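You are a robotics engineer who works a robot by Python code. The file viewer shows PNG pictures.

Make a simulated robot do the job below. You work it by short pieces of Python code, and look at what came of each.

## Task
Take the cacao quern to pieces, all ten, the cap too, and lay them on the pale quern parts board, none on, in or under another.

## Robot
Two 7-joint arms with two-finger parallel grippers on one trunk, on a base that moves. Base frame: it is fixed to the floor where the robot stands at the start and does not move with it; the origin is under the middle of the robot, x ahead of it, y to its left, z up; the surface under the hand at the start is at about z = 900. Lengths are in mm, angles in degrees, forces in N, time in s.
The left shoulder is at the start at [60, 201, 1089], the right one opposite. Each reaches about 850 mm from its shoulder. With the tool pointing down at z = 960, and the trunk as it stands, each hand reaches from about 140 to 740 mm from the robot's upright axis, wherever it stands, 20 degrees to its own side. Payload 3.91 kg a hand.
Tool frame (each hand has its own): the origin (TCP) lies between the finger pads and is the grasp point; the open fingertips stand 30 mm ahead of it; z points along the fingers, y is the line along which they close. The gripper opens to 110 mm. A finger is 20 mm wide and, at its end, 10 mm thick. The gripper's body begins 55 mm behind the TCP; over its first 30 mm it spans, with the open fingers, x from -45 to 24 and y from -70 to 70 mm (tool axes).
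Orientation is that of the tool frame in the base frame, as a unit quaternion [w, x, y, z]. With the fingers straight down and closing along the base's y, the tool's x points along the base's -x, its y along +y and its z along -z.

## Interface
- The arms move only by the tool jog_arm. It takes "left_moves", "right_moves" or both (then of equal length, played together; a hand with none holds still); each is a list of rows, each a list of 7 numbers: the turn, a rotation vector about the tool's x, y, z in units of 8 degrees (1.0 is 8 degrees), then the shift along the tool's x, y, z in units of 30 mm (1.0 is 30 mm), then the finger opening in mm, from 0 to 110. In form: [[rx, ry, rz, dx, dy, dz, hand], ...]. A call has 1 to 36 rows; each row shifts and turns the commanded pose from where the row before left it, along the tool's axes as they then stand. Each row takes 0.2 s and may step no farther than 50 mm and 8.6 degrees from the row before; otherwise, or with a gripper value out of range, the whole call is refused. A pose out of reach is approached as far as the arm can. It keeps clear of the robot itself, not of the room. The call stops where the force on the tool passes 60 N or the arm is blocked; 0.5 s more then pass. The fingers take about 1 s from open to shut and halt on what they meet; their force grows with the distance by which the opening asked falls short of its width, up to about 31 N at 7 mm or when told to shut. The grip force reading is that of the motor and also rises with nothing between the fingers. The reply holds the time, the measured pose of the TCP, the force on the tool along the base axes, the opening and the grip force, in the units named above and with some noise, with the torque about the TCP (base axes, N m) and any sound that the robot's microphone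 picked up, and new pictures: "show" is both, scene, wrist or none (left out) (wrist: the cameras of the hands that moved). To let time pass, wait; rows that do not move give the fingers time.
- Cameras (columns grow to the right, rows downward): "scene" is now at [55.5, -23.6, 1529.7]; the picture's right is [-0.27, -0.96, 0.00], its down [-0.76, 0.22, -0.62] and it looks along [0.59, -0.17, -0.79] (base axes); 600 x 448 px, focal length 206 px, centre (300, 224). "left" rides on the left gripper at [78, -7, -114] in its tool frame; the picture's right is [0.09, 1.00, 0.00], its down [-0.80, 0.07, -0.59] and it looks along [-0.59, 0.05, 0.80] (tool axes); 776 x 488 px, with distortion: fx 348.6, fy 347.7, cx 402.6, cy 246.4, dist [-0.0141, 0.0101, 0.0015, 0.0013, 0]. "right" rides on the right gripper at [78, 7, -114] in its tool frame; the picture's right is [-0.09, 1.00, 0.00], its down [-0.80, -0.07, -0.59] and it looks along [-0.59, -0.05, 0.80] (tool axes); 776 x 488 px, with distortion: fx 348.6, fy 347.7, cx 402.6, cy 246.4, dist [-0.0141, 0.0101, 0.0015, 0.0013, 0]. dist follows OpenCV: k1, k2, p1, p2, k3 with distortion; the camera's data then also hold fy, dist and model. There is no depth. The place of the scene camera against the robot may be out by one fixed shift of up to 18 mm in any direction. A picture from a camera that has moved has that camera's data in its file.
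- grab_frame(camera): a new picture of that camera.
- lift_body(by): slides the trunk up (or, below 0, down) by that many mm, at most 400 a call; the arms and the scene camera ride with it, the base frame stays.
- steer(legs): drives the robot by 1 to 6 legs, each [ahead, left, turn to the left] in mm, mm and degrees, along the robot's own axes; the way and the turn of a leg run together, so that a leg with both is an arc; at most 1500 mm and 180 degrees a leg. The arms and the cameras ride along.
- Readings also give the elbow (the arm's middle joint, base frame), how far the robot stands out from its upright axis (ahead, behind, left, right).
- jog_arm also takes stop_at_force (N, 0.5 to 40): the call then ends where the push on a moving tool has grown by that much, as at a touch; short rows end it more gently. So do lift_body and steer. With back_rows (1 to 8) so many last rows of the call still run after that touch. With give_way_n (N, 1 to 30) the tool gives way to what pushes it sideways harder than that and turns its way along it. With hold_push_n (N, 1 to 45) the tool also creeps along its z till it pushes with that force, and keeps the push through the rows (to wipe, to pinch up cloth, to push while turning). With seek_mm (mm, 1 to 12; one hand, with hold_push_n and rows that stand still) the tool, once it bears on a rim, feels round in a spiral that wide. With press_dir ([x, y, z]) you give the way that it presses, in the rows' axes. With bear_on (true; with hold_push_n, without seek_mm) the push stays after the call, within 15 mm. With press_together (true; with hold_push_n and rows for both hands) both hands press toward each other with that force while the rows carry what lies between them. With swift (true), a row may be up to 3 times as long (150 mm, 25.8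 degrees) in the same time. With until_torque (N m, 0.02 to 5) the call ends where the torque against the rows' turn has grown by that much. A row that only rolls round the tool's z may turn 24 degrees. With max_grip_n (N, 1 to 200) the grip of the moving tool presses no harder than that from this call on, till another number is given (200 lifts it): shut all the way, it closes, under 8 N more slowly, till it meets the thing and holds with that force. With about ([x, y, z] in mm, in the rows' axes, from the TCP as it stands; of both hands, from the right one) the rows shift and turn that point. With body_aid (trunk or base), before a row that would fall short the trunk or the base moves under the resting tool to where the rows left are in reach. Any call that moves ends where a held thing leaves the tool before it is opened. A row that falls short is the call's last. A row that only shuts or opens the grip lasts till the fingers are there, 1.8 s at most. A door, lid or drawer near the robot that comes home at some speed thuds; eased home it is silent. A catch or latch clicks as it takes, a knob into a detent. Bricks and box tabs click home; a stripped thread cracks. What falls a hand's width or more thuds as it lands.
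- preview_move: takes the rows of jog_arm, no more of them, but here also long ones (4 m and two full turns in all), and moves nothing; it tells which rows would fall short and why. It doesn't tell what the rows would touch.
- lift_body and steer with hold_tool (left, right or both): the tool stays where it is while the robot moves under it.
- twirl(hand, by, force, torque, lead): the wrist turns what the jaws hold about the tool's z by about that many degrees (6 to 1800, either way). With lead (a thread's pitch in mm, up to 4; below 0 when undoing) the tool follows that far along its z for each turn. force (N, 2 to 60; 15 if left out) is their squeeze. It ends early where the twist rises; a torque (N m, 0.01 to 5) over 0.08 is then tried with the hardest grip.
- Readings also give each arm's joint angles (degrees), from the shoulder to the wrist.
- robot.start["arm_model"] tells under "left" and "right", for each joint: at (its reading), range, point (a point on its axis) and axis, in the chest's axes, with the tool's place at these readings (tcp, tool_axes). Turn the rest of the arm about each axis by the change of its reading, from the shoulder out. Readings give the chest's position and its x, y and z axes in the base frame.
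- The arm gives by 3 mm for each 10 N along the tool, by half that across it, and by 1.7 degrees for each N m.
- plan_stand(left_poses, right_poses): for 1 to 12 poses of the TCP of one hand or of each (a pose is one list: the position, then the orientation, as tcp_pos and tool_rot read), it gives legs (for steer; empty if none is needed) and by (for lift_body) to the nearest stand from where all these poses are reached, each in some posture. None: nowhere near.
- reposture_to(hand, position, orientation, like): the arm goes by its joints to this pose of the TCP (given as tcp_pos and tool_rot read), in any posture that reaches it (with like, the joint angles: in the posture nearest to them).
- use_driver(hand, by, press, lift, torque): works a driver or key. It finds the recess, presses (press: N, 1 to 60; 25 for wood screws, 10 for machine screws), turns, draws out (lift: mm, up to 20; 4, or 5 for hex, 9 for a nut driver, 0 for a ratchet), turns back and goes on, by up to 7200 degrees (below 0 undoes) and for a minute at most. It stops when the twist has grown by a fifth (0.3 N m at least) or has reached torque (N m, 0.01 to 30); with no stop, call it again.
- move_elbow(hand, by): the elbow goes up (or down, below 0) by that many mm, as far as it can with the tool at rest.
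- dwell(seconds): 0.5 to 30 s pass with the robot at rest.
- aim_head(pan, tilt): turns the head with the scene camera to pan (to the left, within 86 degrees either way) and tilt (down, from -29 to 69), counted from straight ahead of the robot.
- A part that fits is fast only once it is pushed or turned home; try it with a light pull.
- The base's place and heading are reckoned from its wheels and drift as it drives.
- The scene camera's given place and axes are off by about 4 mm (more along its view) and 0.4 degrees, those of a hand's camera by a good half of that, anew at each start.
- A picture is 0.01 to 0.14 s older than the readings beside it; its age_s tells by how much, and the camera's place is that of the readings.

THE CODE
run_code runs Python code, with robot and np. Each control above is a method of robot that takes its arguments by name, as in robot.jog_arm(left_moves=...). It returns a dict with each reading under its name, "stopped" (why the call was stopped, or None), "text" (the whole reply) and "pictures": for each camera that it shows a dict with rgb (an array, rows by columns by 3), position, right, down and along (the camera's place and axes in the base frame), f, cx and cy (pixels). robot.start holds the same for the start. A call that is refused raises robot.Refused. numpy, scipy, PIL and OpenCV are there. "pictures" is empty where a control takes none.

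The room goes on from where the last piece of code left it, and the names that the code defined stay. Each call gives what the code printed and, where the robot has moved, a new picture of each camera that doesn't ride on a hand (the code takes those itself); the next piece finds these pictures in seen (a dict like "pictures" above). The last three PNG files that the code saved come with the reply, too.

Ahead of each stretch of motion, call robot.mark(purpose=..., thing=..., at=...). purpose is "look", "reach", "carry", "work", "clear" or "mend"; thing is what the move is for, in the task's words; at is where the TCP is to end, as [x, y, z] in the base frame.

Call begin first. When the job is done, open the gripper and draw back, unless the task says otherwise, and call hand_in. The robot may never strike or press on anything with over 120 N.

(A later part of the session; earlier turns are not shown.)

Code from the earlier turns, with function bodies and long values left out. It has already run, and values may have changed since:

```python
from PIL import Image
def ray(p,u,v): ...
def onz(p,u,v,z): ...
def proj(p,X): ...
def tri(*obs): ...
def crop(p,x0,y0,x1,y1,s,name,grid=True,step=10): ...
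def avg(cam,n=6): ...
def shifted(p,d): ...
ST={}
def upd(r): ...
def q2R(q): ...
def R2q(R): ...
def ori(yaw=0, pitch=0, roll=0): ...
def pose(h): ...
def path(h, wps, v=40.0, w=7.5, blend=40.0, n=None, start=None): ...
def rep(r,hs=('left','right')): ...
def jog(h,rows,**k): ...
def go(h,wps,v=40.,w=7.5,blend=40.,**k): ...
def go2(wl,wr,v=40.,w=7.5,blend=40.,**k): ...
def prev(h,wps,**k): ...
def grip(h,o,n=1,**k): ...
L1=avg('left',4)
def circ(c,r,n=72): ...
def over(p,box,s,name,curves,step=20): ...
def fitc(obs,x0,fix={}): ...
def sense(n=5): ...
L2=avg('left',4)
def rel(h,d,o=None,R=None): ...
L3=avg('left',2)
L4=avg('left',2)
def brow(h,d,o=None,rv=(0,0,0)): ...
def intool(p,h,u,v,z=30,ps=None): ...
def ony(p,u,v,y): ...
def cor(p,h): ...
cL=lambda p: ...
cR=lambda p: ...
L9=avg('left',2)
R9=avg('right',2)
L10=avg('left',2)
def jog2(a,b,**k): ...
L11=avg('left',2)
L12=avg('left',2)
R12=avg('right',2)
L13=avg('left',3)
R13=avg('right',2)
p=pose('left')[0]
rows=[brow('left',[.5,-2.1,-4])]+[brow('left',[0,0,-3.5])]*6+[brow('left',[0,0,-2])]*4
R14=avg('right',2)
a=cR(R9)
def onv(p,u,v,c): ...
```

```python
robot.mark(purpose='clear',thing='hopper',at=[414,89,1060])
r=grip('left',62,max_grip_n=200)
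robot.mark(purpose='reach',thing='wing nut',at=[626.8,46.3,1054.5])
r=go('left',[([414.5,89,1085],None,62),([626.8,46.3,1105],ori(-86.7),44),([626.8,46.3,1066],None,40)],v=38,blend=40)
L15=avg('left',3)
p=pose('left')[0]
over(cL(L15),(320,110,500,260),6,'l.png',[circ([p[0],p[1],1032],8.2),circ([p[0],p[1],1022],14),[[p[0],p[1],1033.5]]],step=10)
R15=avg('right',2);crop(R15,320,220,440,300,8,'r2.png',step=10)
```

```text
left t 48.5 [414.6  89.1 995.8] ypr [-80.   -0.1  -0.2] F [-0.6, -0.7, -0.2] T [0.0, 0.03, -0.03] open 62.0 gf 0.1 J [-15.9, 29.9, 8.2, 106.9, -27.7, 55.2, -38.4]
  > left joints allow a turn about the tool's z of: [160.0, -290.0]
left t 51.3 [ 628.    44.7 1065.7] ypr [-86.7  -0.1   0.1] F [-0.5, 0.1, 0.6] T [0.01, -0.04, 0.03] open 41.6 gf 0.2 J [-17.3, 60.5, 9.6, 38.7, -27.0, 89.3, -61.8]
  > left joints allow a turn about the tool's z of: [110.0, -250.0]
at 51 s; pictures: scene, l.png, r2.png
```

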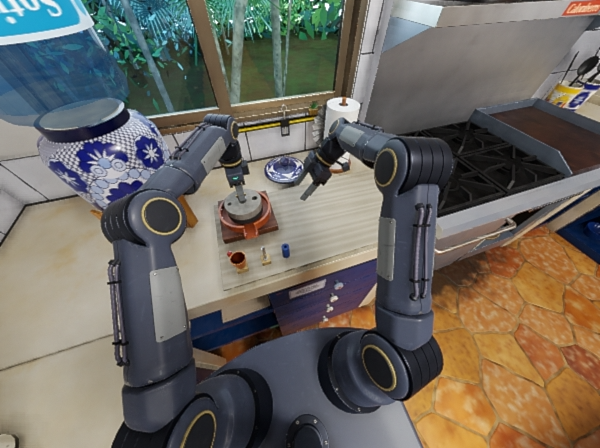

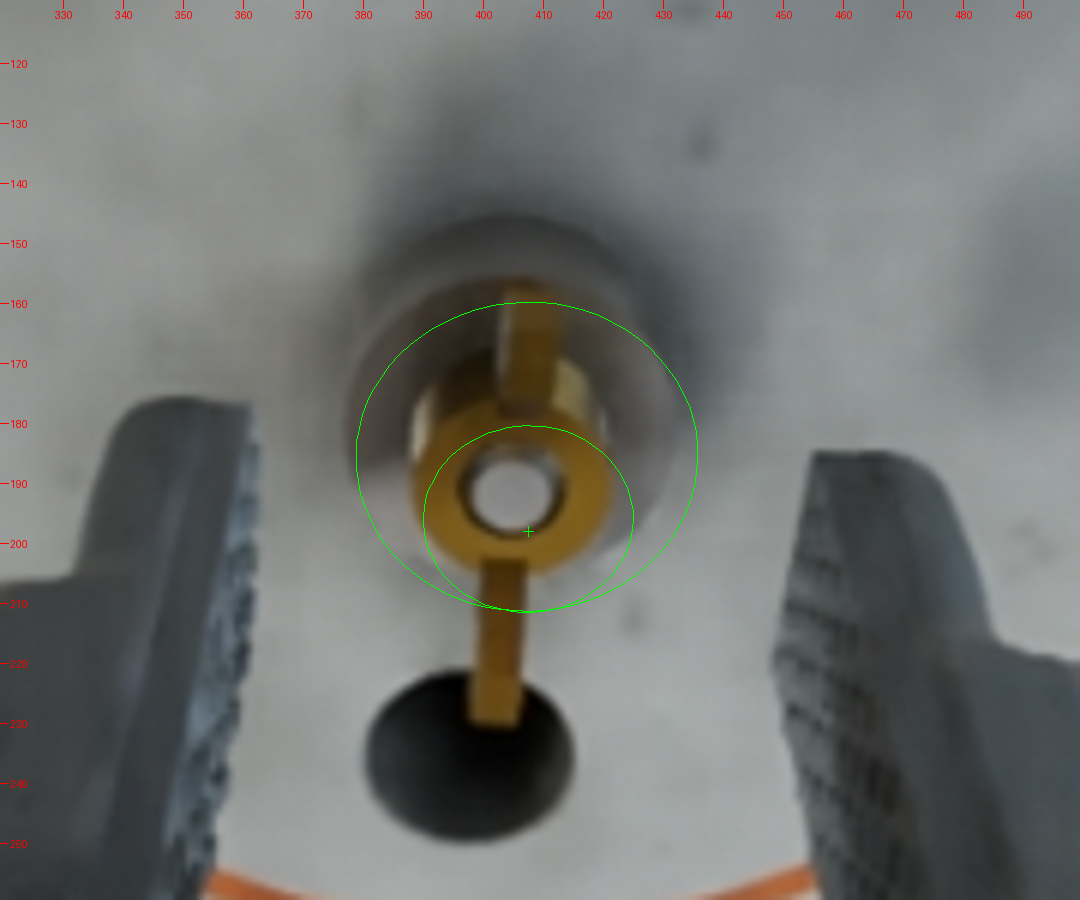

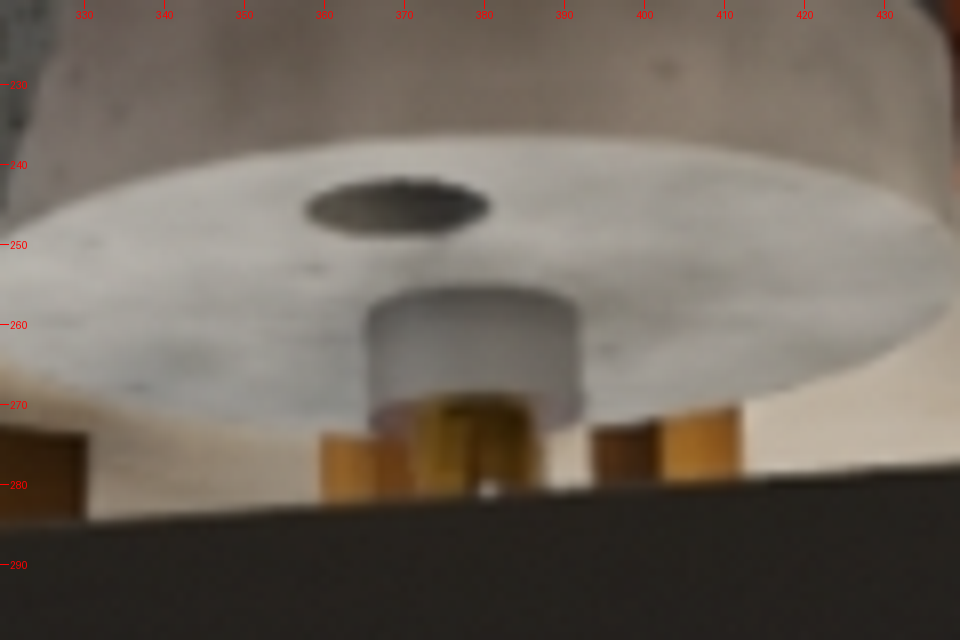

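```python
r=jog('left',[brow('left',[-.9,1.6,-7],36),brow('left',[-.4,.9,-4.5],33)])
L15=avg('left',3)
p=pose('left')[0]
over(cL(L15),(320,110,500,260),6,'l.png',[circ([p[0],p[1],1032],8),circ([p[0],p[1],1022],13.3),[[p[0],p[1],1033.5]]],step=10)
R15=avg('right',2);crop(R15,320,220,440,300,8,'r2.png',step=10)
```

```text
left t 52.8 [ 626.    48.4 1054.4] ypr [-86.7  -0.2   0. ] F [-0.2, 0.7, -0.8] T [0.01, -0.01, 0.02] open 33.2 gf 0.1 J [-16.6, 60.0, 9.5, 41.5, -27.0, 87.1, -61.4]
  > left joints allow a turn about the tool's z of: [120.0, -250.0]
at 53 s; pictures: scene, l.png, r2.png
```

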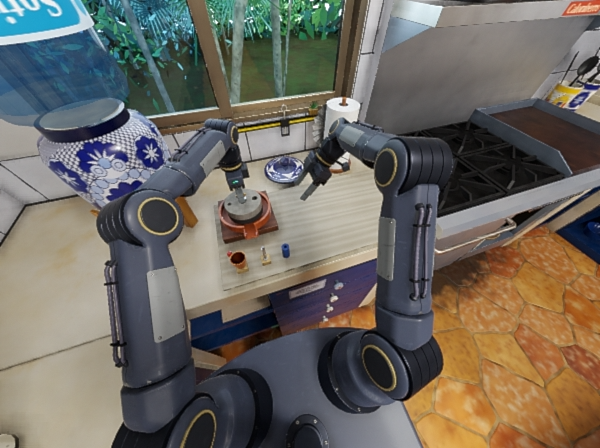

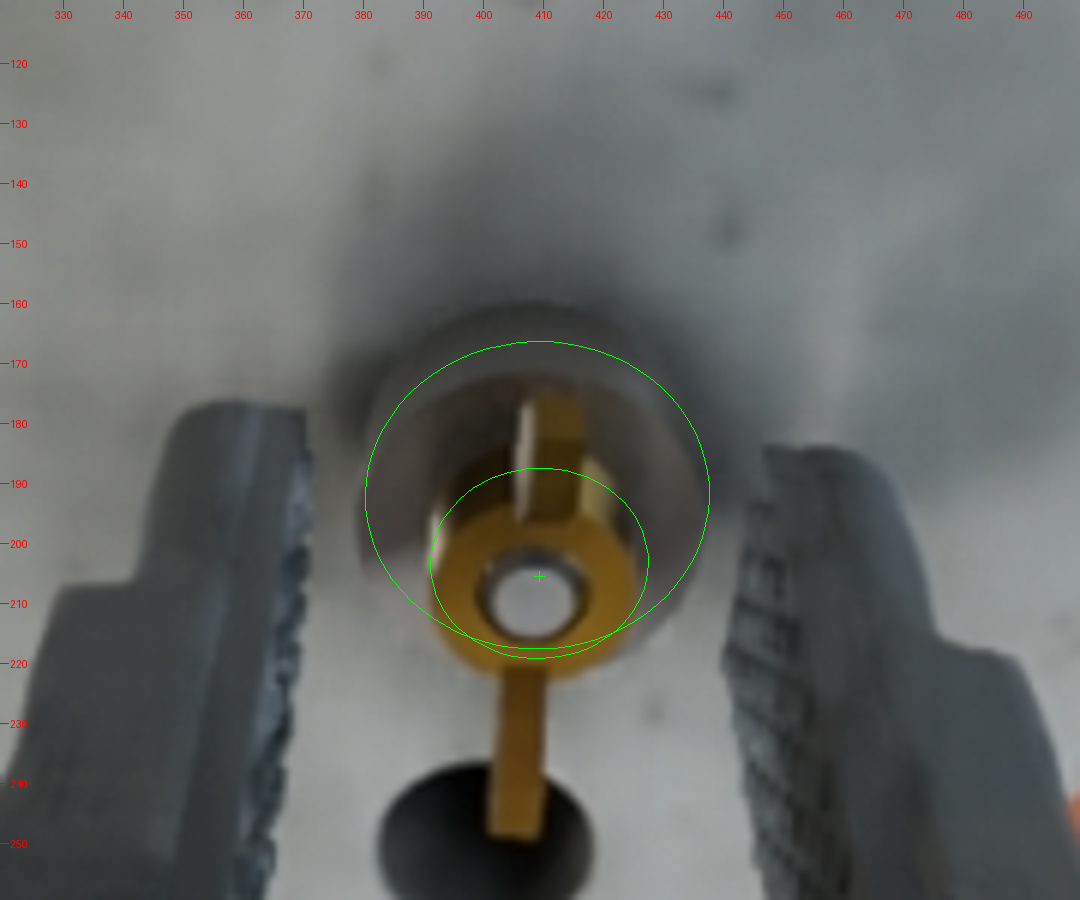

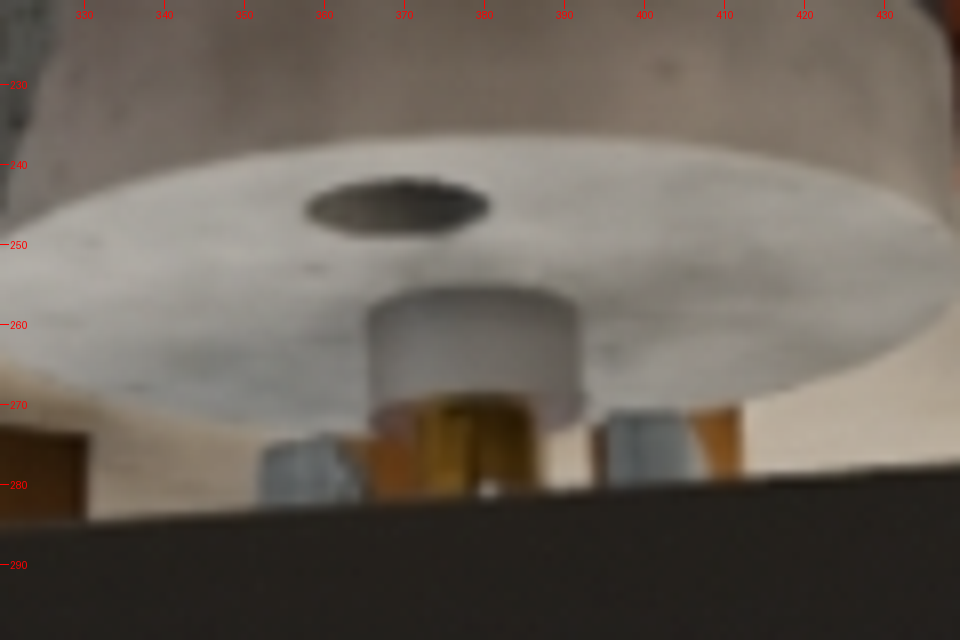

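```python
r=jog('left',[brow('left',[0,-1.4,-.5],28),brow('left',[0,0,0],0)])
La=avg('left',2)
robot.mark(purpose='work',thing='wing nut',at=[626,47,1055])
def turnrows(deg,up,o):
    w=np.array([10,20,23,24,24,24,23,20,12.]); w/=w.sum()
    return [[0,0,float(-deg*x/8),0,0,float(-up*x/30),float(o)] for x in w]
print(robot.preview_move(left_moves=turnrows(180,1,0))['text'])
crop(La,320,110,500,260,5,'l.png')
if abs(ST['left_opening']-16)<3 and np.linalg.norm(ST['left_ft_force'])<12:
    rows=[[0,0,-3/8,0,0,0,0],[0,0,-5/8,0,0,0,0]]+turnrows(172,1,0)
    r=jog('left',rows,until_torque=1.2)
    Lb=avg('left',2);crop(Lb,320,110,500,260,5,'l2.png')
    R15=avg('right',2);crop(R15,320,220,440,300,8,'r2.png',step=10)
```

```text
left t 53.7 [ 626.9   46.7 1054.8] ypr [-86.8   0.4  -0.1] F [2.9, 0.3, 1.7] T [-0.02, -0.03, 0.01] open 14.9 gf 31.3 J [-16.5, 60.1, 9.7, 41.2, -26.7, 87.2, -61.6]
  > left joints allow a turn about the tool's z of: [120.0, -250.0]
every row is in reach
left t 56.3 [ 626.3   46.9 1054.3] ypr [93.6  0.1 -0.1] F [4.1, 1.1, 0.8] T [-0.06, -0.15, -0.01] open 14.9 gf 31.1 J [-26.9, 60.6, -20.2, 41.7, -1.8, 84.5, 109.5]
  > left joints allow a turn about the tool's z of: [300.0, -70.0]
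at 56 s; pictures: scene, l.png, l2.png, r2.png
```

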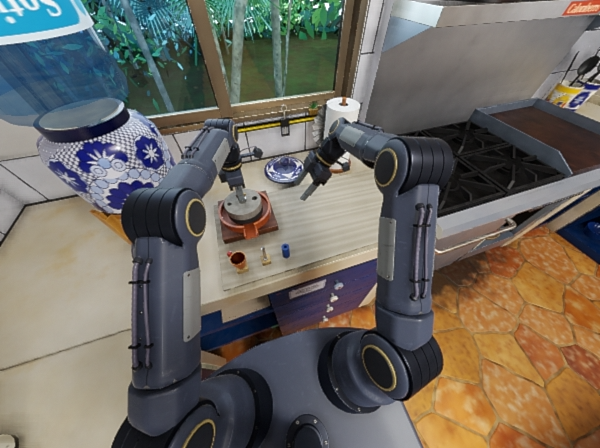

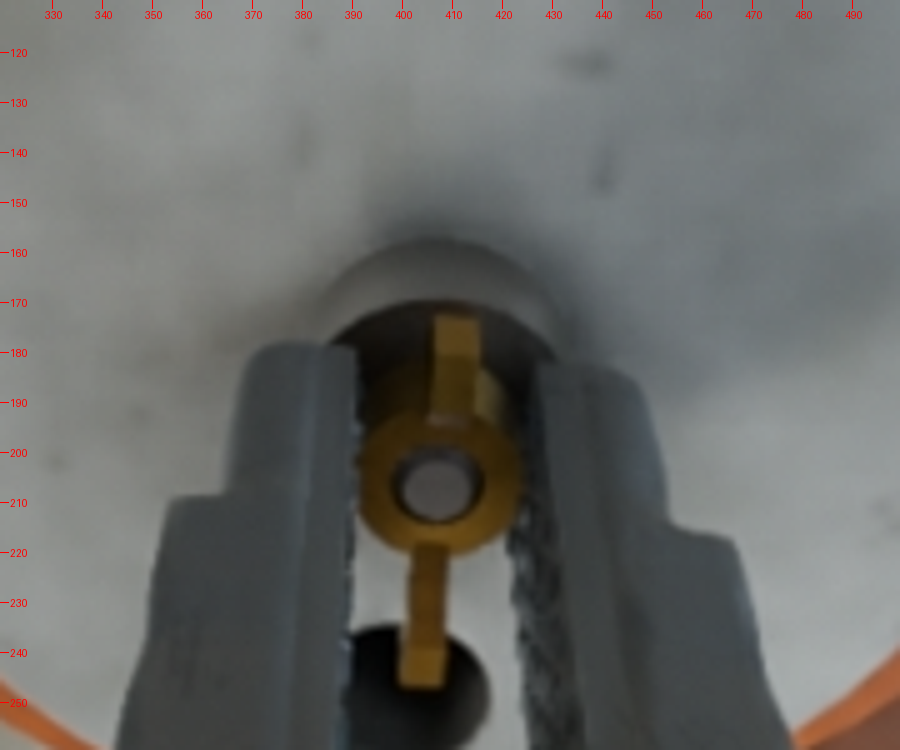

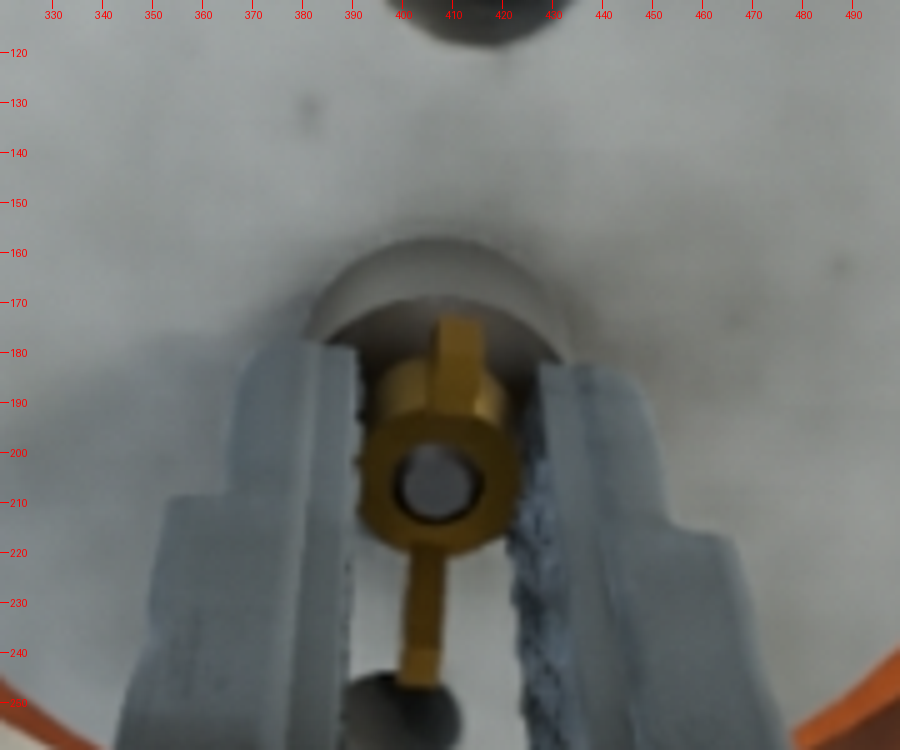

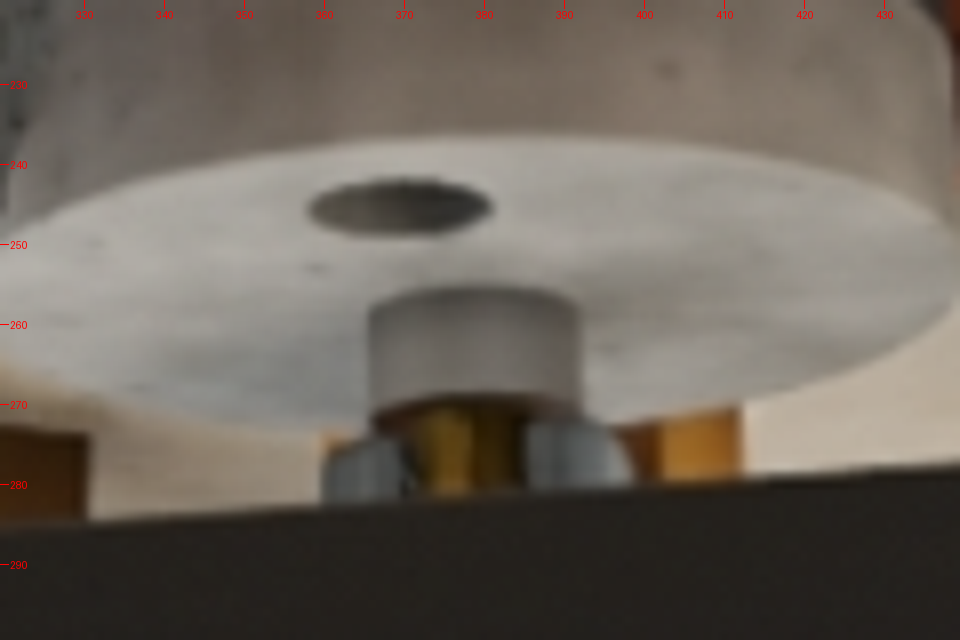

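```python
def stroke(down,up,dxy=(0,0)):
    R=pose('left')[1]; d=R.inv().apply([dxy[0],dxy[1],0])/30
    back=turnrows(-180,-down,42); back[0][3]=float(d[0]); back[0][4]=float(d[1])
    rows=[[0,0,0,0,0,0,42]]+back+[[0,0,0,0,0,0,0]]+turnrows(180,up,0)+[[0,0,0,0,0,0,0]]*2
    return jog('left',rows)
r=stroke(0,2.2,(0.5,0.1)); print(r['text'])
Lc=avg('left',2);crop(Lc,350,140,470,260,6,'l2.png')
R15=avg('right',2);crop(R15,320,220,440,300,8,'r2.png',step=10)
```

```text
left t 63.4 [ 626.4   47.7 1056.3] ypr [93.4 -0.1 -0.1] F [2.1, 1.0, -3.0] T [-0.05, -0.01, 0.0] open 14.9 gf 31.3 J [-27.2, 60.7, -21.4, 41.6, -0.8, 84.6, 109.0]
  > left joints allow a turn about the tool's z of: [290.0, -70.0]
t: 63.4
left_tcp_pos: [626.4, 47.7, 1056.3]
left_tool_rot: [0.0, 0.728, -0.686, 0.001]
left_ft_force: [2.1, 1.0, -3.0]
left_mean force: [1.83, 1.26, -2.62]
left_torque: [-0.05, -0.01, 0.0]
left_opening: 14.9
left_finger_force: 31.3
left_joint angles: [-27.2, 60.7, -21.4, 41.6, -0.8, 84.6, 109.0]
left_elbow: [320.1, 131.3, 1289.2]
right_tcp_pos: [587.8, -170.9, 1061.8]
right_tool_rot: [0.212, -0.674, 0.675, 0.212]
right_ft_force: [0.1, -0.2, 0.0]
right_mean force: [0.3, -0.02, -0.07]
right_torque: [0.0, -0.03, -0.02]
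right_opening: 70.7
right_finger_force: 0.1
right_joint angles: [-6.6, 43.0, -18.9, 64.5, 28.1, 77.6, -104.6]
right_elbow: [290.9, -260.6, 1334.4]
left joints allow a turn about the tool's z of: [290.0, -70.0]
trunk travel left (down, up): [-533.0, 57.0]
robot x, y, heading: [-0.1, -2.3, -0.2]
stands out: [684.0, 287.0, 295.0, 347.0]
chest position: [3.2, -0.4, 1089.1]
chest axes: [[1.0, -0.0001, -0.0033], [0.0001, 1.0, 0.0004], [0.0033, -0.0004, 1.0]]
head pan, tilt: [-15.9, 51.9]
at 63 s; pictures: scene, l2.png, r2.png
```

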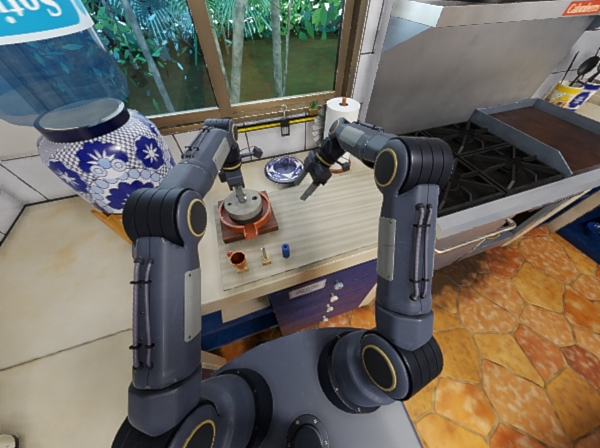

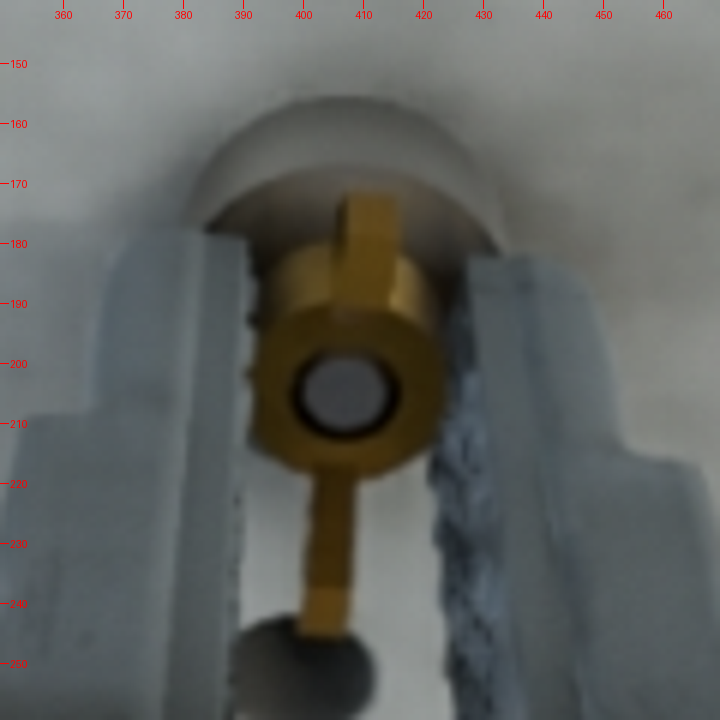

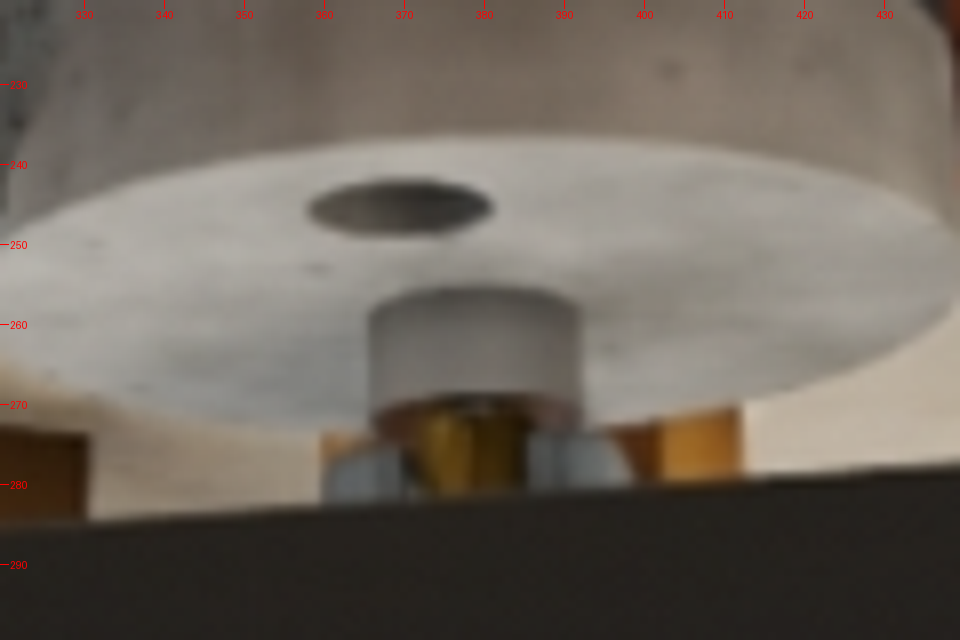

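```python
def strip(ims,box,s,name):
    a=np.concatenate([p['rgb'][box[1]:box[3],box[0]:box[2]] for p in ims],1)
    Image.fromarray(a).resize((int(a.shape[1]*s),int(a.shape[0]*s)),Image.BICUBIC).save(name)
Ls=[Lc];Rs=[R15];nst=2
for i in range(4):
    r=stroke(1.7,2.4,(0.2,0.1) if i==0 else (0,0)); nst+=1; print(nst,r['left_mean force'])
    Ls.append(avg('left',2));Rs.append(avg('right',3))
    if r['stopped'] or r['left_mean force'][2]>-1.2 or abs(r['left_opening']-14.9)>1.5: break
strip(Ls,(375,140,440,260),4.5,'l2.png');strip(Rs,(355,250,405,290),6,'r2.png')
```

```text
left t 69.3 [ 624.8   46.5 1057.1] ypr [93.4  0.2 -0. ] F [2.9, 0.8, -1.6] T [-0.03, -0.08, 0.04] open 14.9 gf 31.2 J [-26.6, 60.8, -19.5, 41.0, -2.4, 85.2, 109.6]
  > left joints allow a turn about the tool's z of: [290.0, -70.0]
3 [2.53, 0.79, -2.18]
left t 75.2 [ 624.8   46.2 1057.4] ypr [93.6 -0.2  0. ] F [1.0, 1.8, -3.3] T [0.01, -0.04, 0.08] open 14.9 gf 30.6 J [-27.0, 60.9, -20.9, 41.1, -1.1, 85.1, 109.1]
  > left joints allow a turn about the tool's z of: [290.0, -70.0]
4 [1.41, 0.78, -3.25]
left t 81.2 [ 625.8   46.8 1057.5] ypr [93.  -0.1 -0.1] F [1.8, -2.0, -6.1] T [-0.03, -0.07, 0.01] open 14.9 gf 31.5 J [-26.7, 60.6, -19.6, 41.3, -2.2, 85.0, 109.3]
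  > left joints allow a turn about the tool's z of: [290.0, -70.0]
5 [1.91, -1.62, -5.55]
left t 87.7 [ 627.1   46.8 1058.9] ypr [93.4 -0.3 -0.2] F [2.4, -0.2, -2.1] T [0.01, -0.07, 0.0] open 14.9 gf 30.9 J [-27.2, 60.6, -21.1, 41.2, -0.9, 85.1, 109.0]
  > left joints allow a turn about the tool's z of: [290.0, -70.0]
6 [2.88, 0.15, -2.95]
at 88 s; pictures: scene, l2.png, r2.png
```

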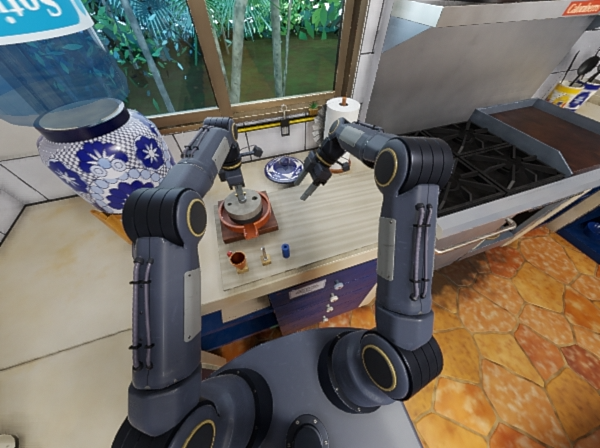

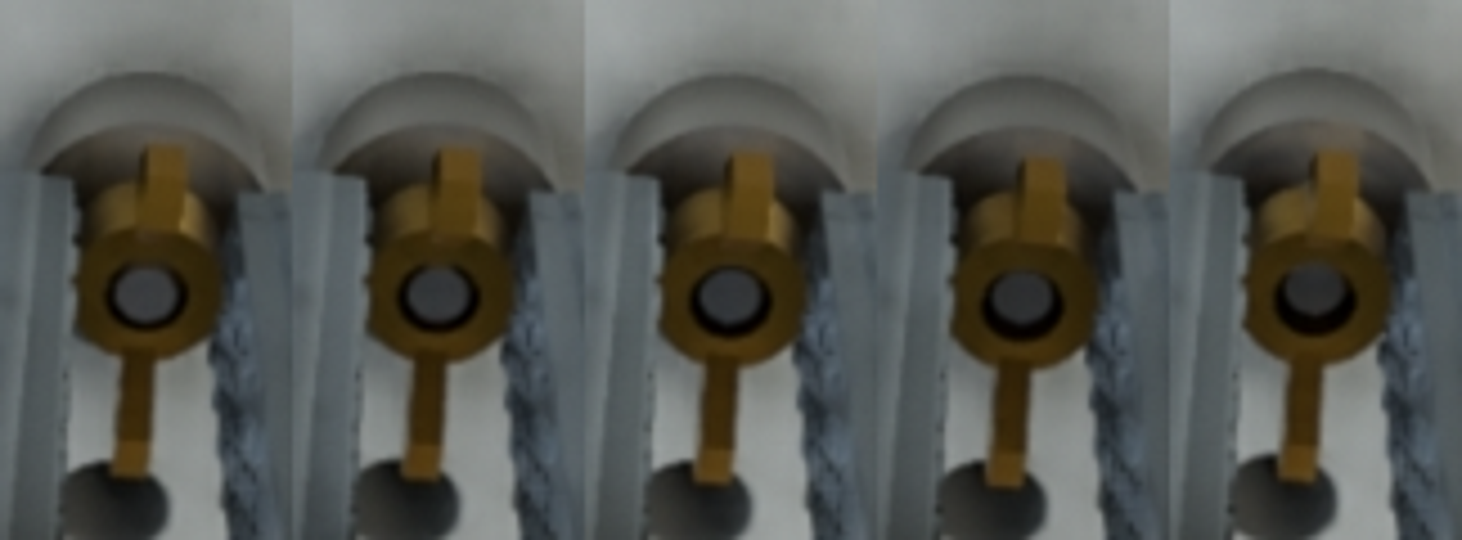

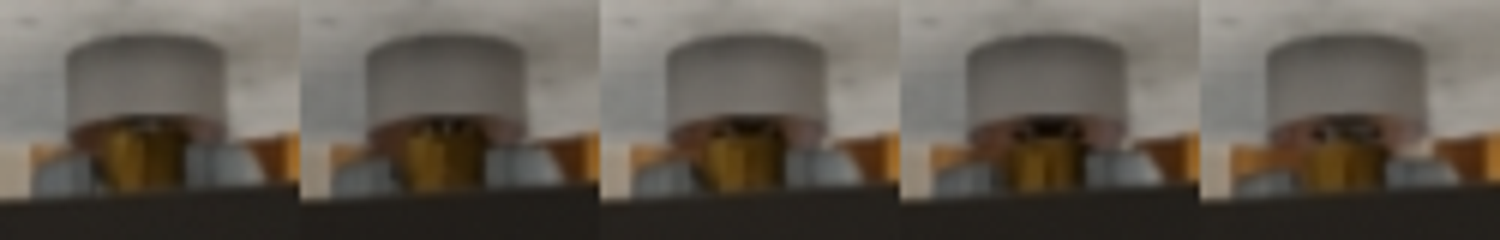

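```python
Ls=Ls[-1:];Rs=Rs[-1:]
for i in range(6):
    r=stroke(1.7 if i==0 else 2.05,2.7); nst+=1; print(nst,r['left_mean force'])
    Ls.append(avg('left',2));Rs.append(avg('right',3))
    if r['stopped'] or r['left_mean force'][2]>-1.2 or abs(r['left_opening']-14.9)>1.5: break
strip(Ls,(375,140,440,260),3.4,'l2.png');strip(Rs,(355,250,405,290),4.4,'r2.png')
```

```text
left t 93.9 [ 625.6   46.7 1061.8] ypr [93.4 -0.1 -0.1] F [2.4, 0.2, -0.7] T [-0.04, -0.04, -0.01] open 14.9 gf 30.8 J [-26.7, 60.4, -19.7, 41.0, -2.1, 85.4, 109.5]
  > left joints allow a turn about the tool's z of: [290.0, -70.0]
7 [1.96, 0.36, 0.18]
at 94 s; pictures: scene, l2.png, r2.png
```

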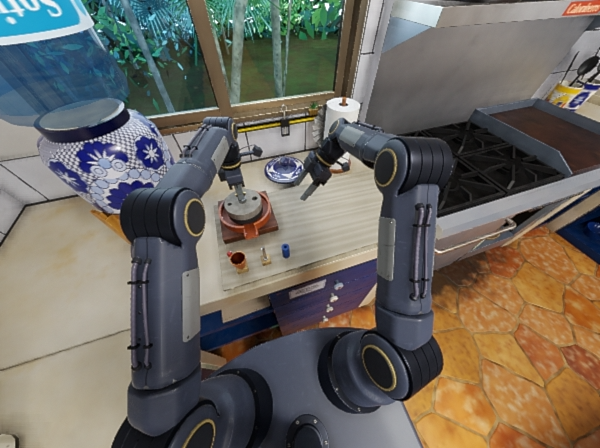

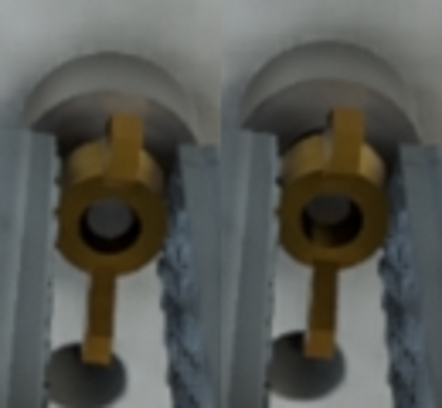

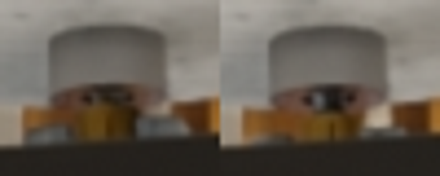

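```python
robot.mark(purpose='carry',thing='wing nut',at=[480,-15,944])
r=jog('left',[brow('left',[.2,0,d]) for d in (2,4,5,5)],stop_at_force=7)
L16=avg('left',2);crop(L16,320,110,500,260,5,'l2.png')
R16=avg('right',2);crop(R16,320,220,440,300,8,'r2.png',step=10)
Image.fromarray(R16['rgb']).save('r.png')
```

```text
left t 95.1 [ 627.    46.9 1077.6] ypr [93.4 -0.2  0. ] F [0.5, 0.2, -0.5] T [0.01, -0.01, 0.01] open 14.9 gf 31.1 J [-26.7, 60.5, -19.7, 37.8, -2.1, 88.6, 109.3]
  > left joints allow a turn about the tool's z of: [290.0, -70.0]
at 95 s; pictures: scene, l2.png, r2.png, r.png
```

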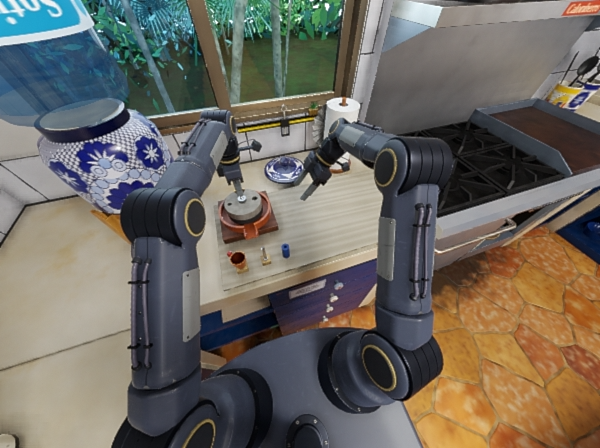

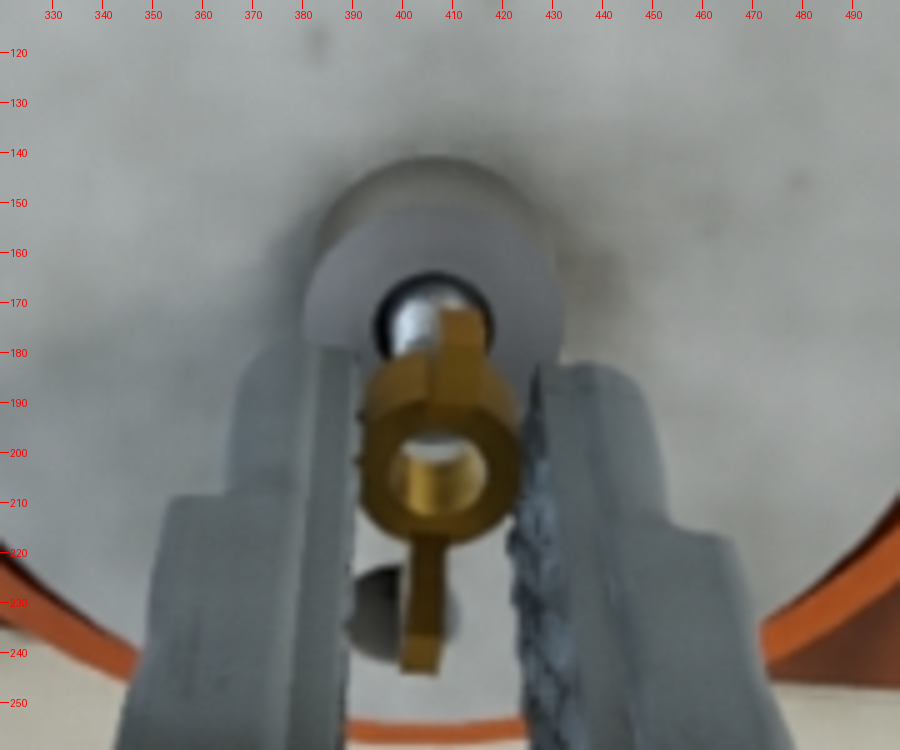

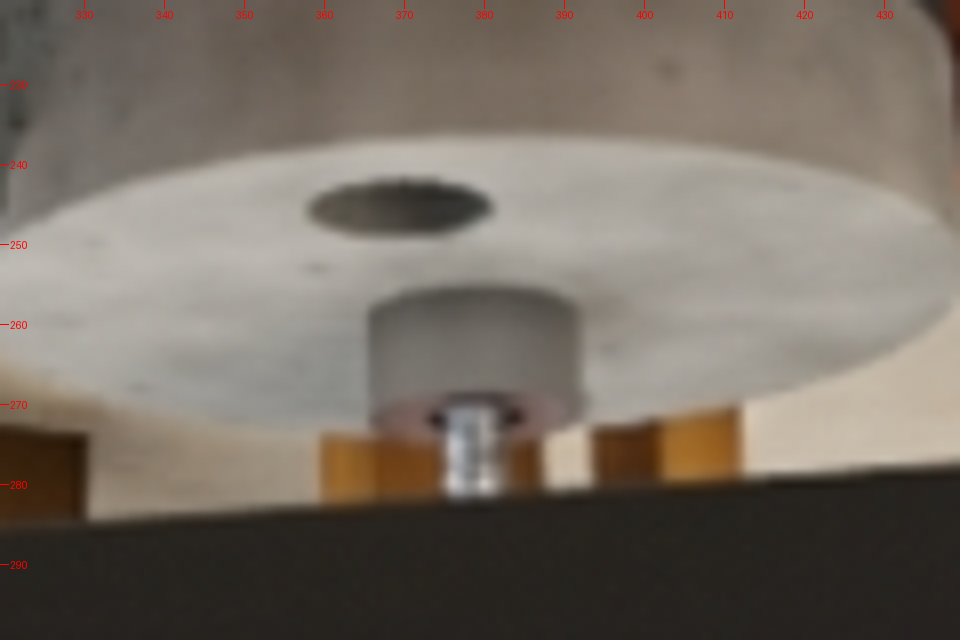

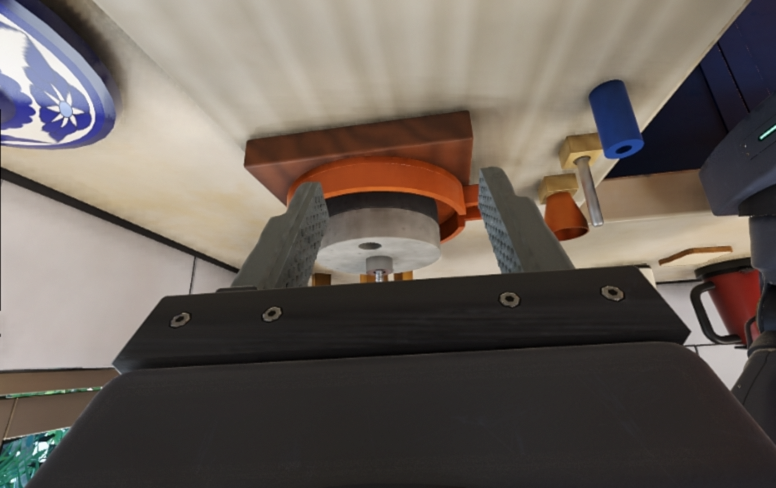

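```python
r=go('left',[([590,35,1085],ori(75)),([479,-12,1060],ori(12)),([479,-12,1020],ori(3)),([479,-12,951],)],v=38,blend=40)
r=jog('left',[brow('left',[0,0,-2.5])]*6,stop_at_force=2.5)
L17=avg('left',2);crop(L17,300,100,520,270,4,'l2.png')
R17=avg('right',2);crop(R17,470,100,590,200,8,'r2.png',step=10)
```

```text
left t 98.7 [480.4 -11.7 950.5] ypr [ 3.  -0.2 -0.1] F [-0.4, 0.3, -0.6] T [0.01, 0.02, -0.02] open 14.9 gf 30.7 J [-30.4, 50.1, -3.5, 86.8, -18.5, 54.3, 43.2]
  > left joints allow a turn about the tool's z of: [240.0, -180.0]
STOPPED: stopped in row 4 (left hand): the force on the tool changed by as much as was asked; the commanded pose now lies on the row's line, as far along as the tool got
left t 100.0 [479.3 -10.8 945.6] ypr [ 3.  -0.3  0. ] F [-0.2, -0.3, 0.1] T [-0.02, 0.0, 0.03] open 14.9 gf 30.4 J [-30.4, 50.5, -3.6, 87.0, -18.6, 53.7, 43.3]
  > left joints allow a turn about the tool's z of: [240.0, -180.0]
  > stopped in row 4 (left hand): the force on the tool changed by as much as was asked; the commanded pose now lies on the row's line, as far along as the tool got
at 100 s; pictures: scene, l2.png, r2.png
```

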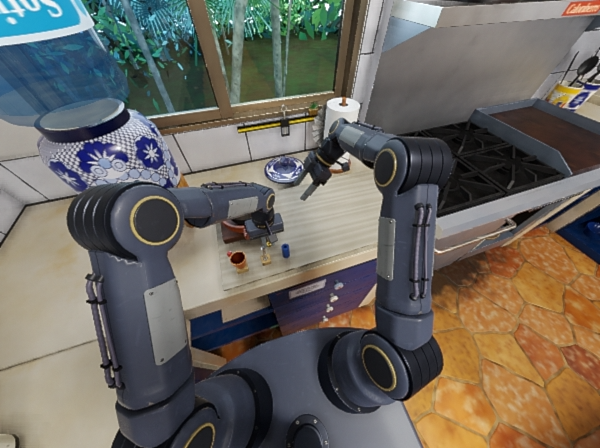

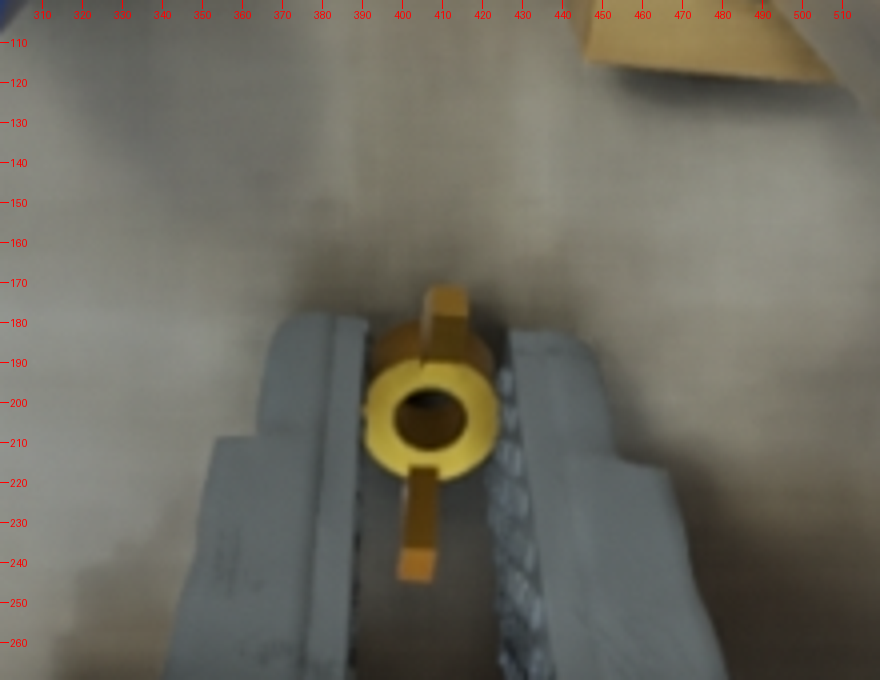

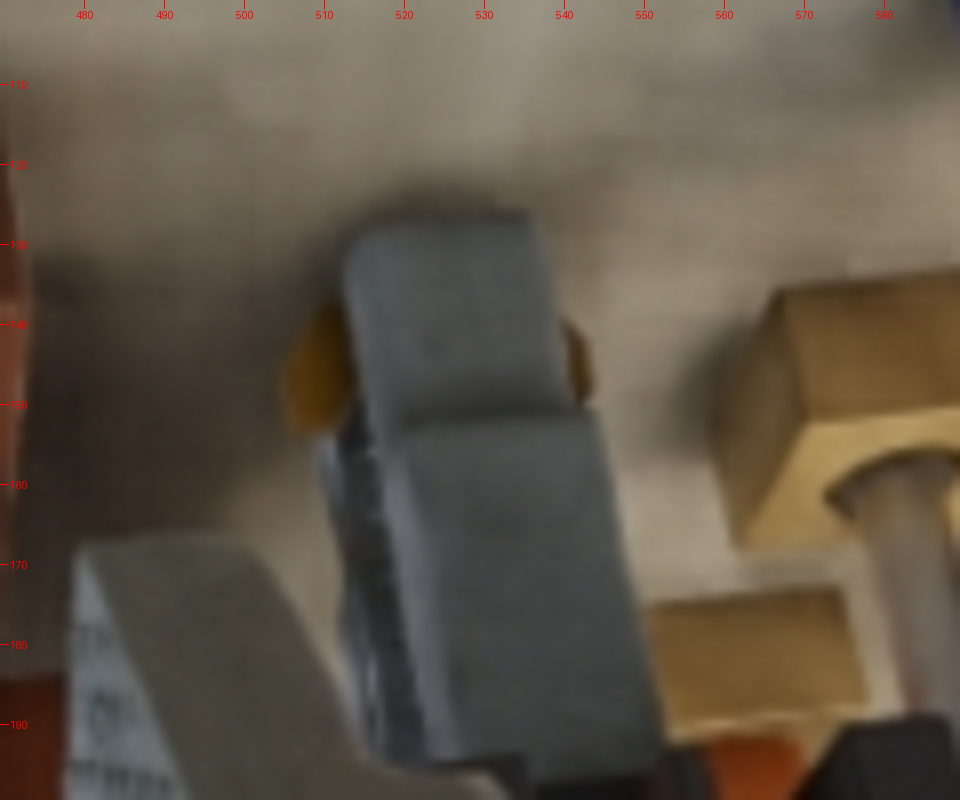

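```python
robot.mark(purpose='clear',thing='wing nut',at=[479,-11,1060])
r=grip('left',32)
robot.mark(purpose='reach',thing='steel collar',at=[626.3,46.8,1040.5])
r=go('left',[([480,-11,1075],None,40),([626.3,46.8,1092],None,46),([626.3,46.8,1040.5],None,46)],v=38,blend=40)
L18=avg('left',2);p=pose('left')[0]
over(cL(L18),(320,110,500,260),5,'l.png',[circ([p[0],p[1],1021.5],13.3),[[p[0],p[1],1033.5]]],step=10)
R18=avg('right',2);crop(R18,320,100,600,300,4,'r2.png',step=20)
```

```text
left t 100.8 [477.7 -11.2 946.4] ypr [ 3.  -0.3  0. ] F [-0.1, -0.2, -1.3] T [-0.01, -0.04, 0.02] open 31.9 gf 0.0 J [-30.4, 50.4, -3.6, 87.1, -18.6, 53.7, 43.4]
  > left joints allow a turn about the tool's z of: [240.0, -180.0]
left t 103.5 [ 626.8   46.3 1041. ] ypr [ 2.9 -0.1  0. ] F [-0.5, -0.1, 0.2] T [0.04, -0.01, -0.03] open 45.8 gf 0.0 J [-20.7, 60.4, -3.4, 42.9, -16.0, 83.6, 24.5]
  > left joints allow a turn about the tool's z of: [210.0, -160.0]
at 103 s; pictures: scene, l.png, r2.png
```

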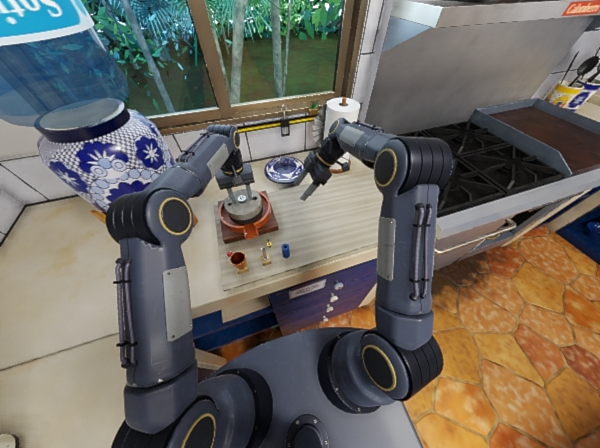

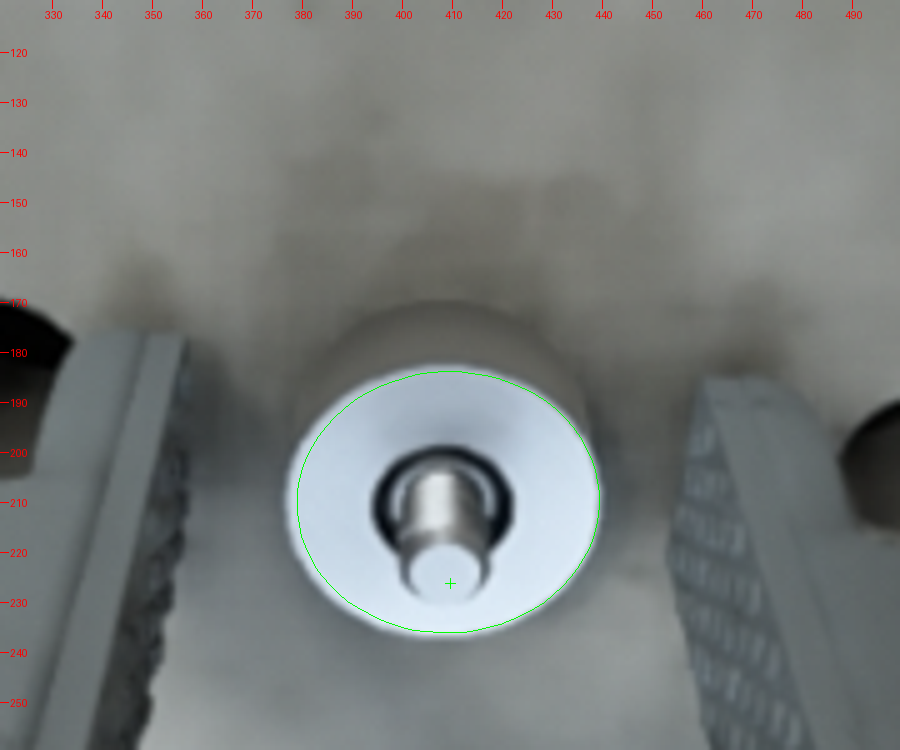

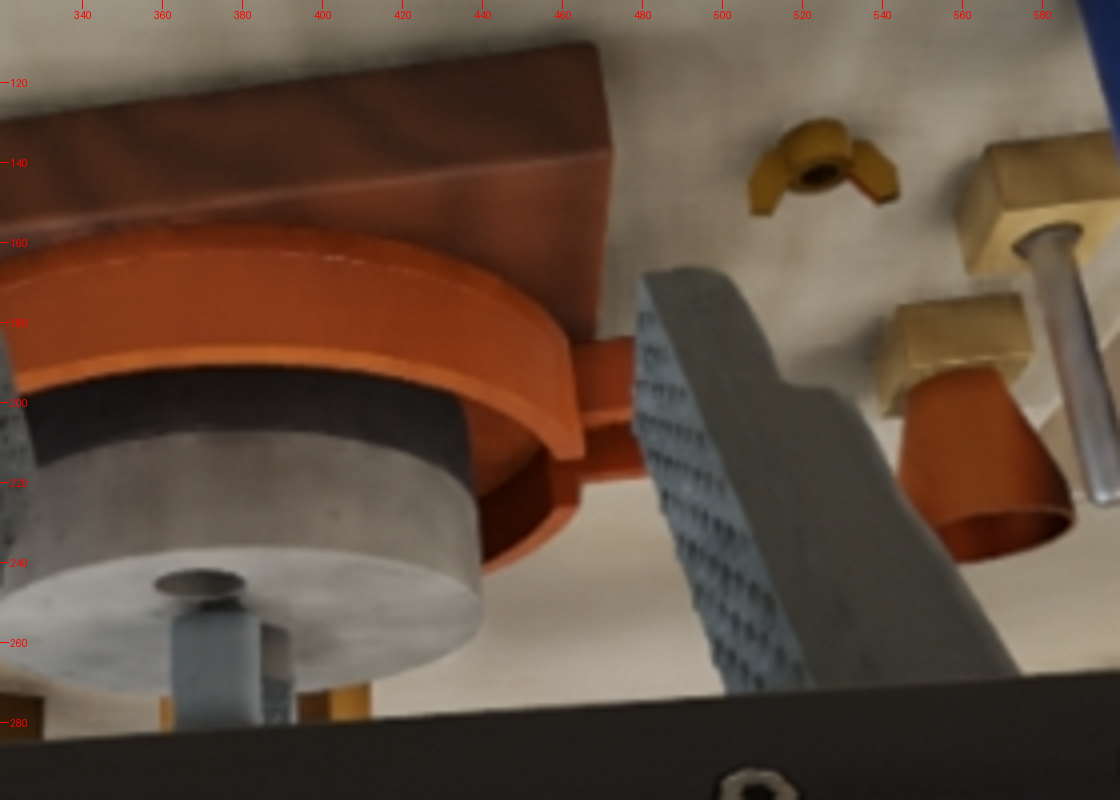

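```python
r=grip('left',0)
robot.mark(purpose='carry',thing='steel collar',at=[470,68,945])
r=jog('left',[brow('left',[0,0,d]) for d in (3,5,5,5,5,5,5)],stop_at_force=8)
L19=avg('left',2);crop(L19,320,110,500,260,5,'l.png')
R19=avg('right',2);crop(R19,320,220,440,300,8,'r2.png',step=10)
```

```text
left t 104.5 [ 626.8   46.1 1040.6] ypr [2.9 0.1 0.1] F [-1.4, 2.0, 0.0] T [0.03, 0.03, 0.0] open 26.7 gf 30.8 J [-20.8, 60.3, -3.5, 43.2, -16.1, 83.3, 24.6]
  > left joints allow a turn about the tool's z of: [210.0, -160.0]
left t 106.3 [ 627.4   45.2 1073.1] ypr [ 2.9  0.1 -0. ] F [0.2, -1.2, -0.9] T [0.0, -0.02, -0.02] open 26.7 gf 31.1 J [-21.7, 59.8, -3.4, 38.4, -15.9, 88.6, 23.9]
  > left joints allow a turn about the tool's z of: [200.0, -160.0]
at 106 s; pictures: scene, l.png, r2.png
```

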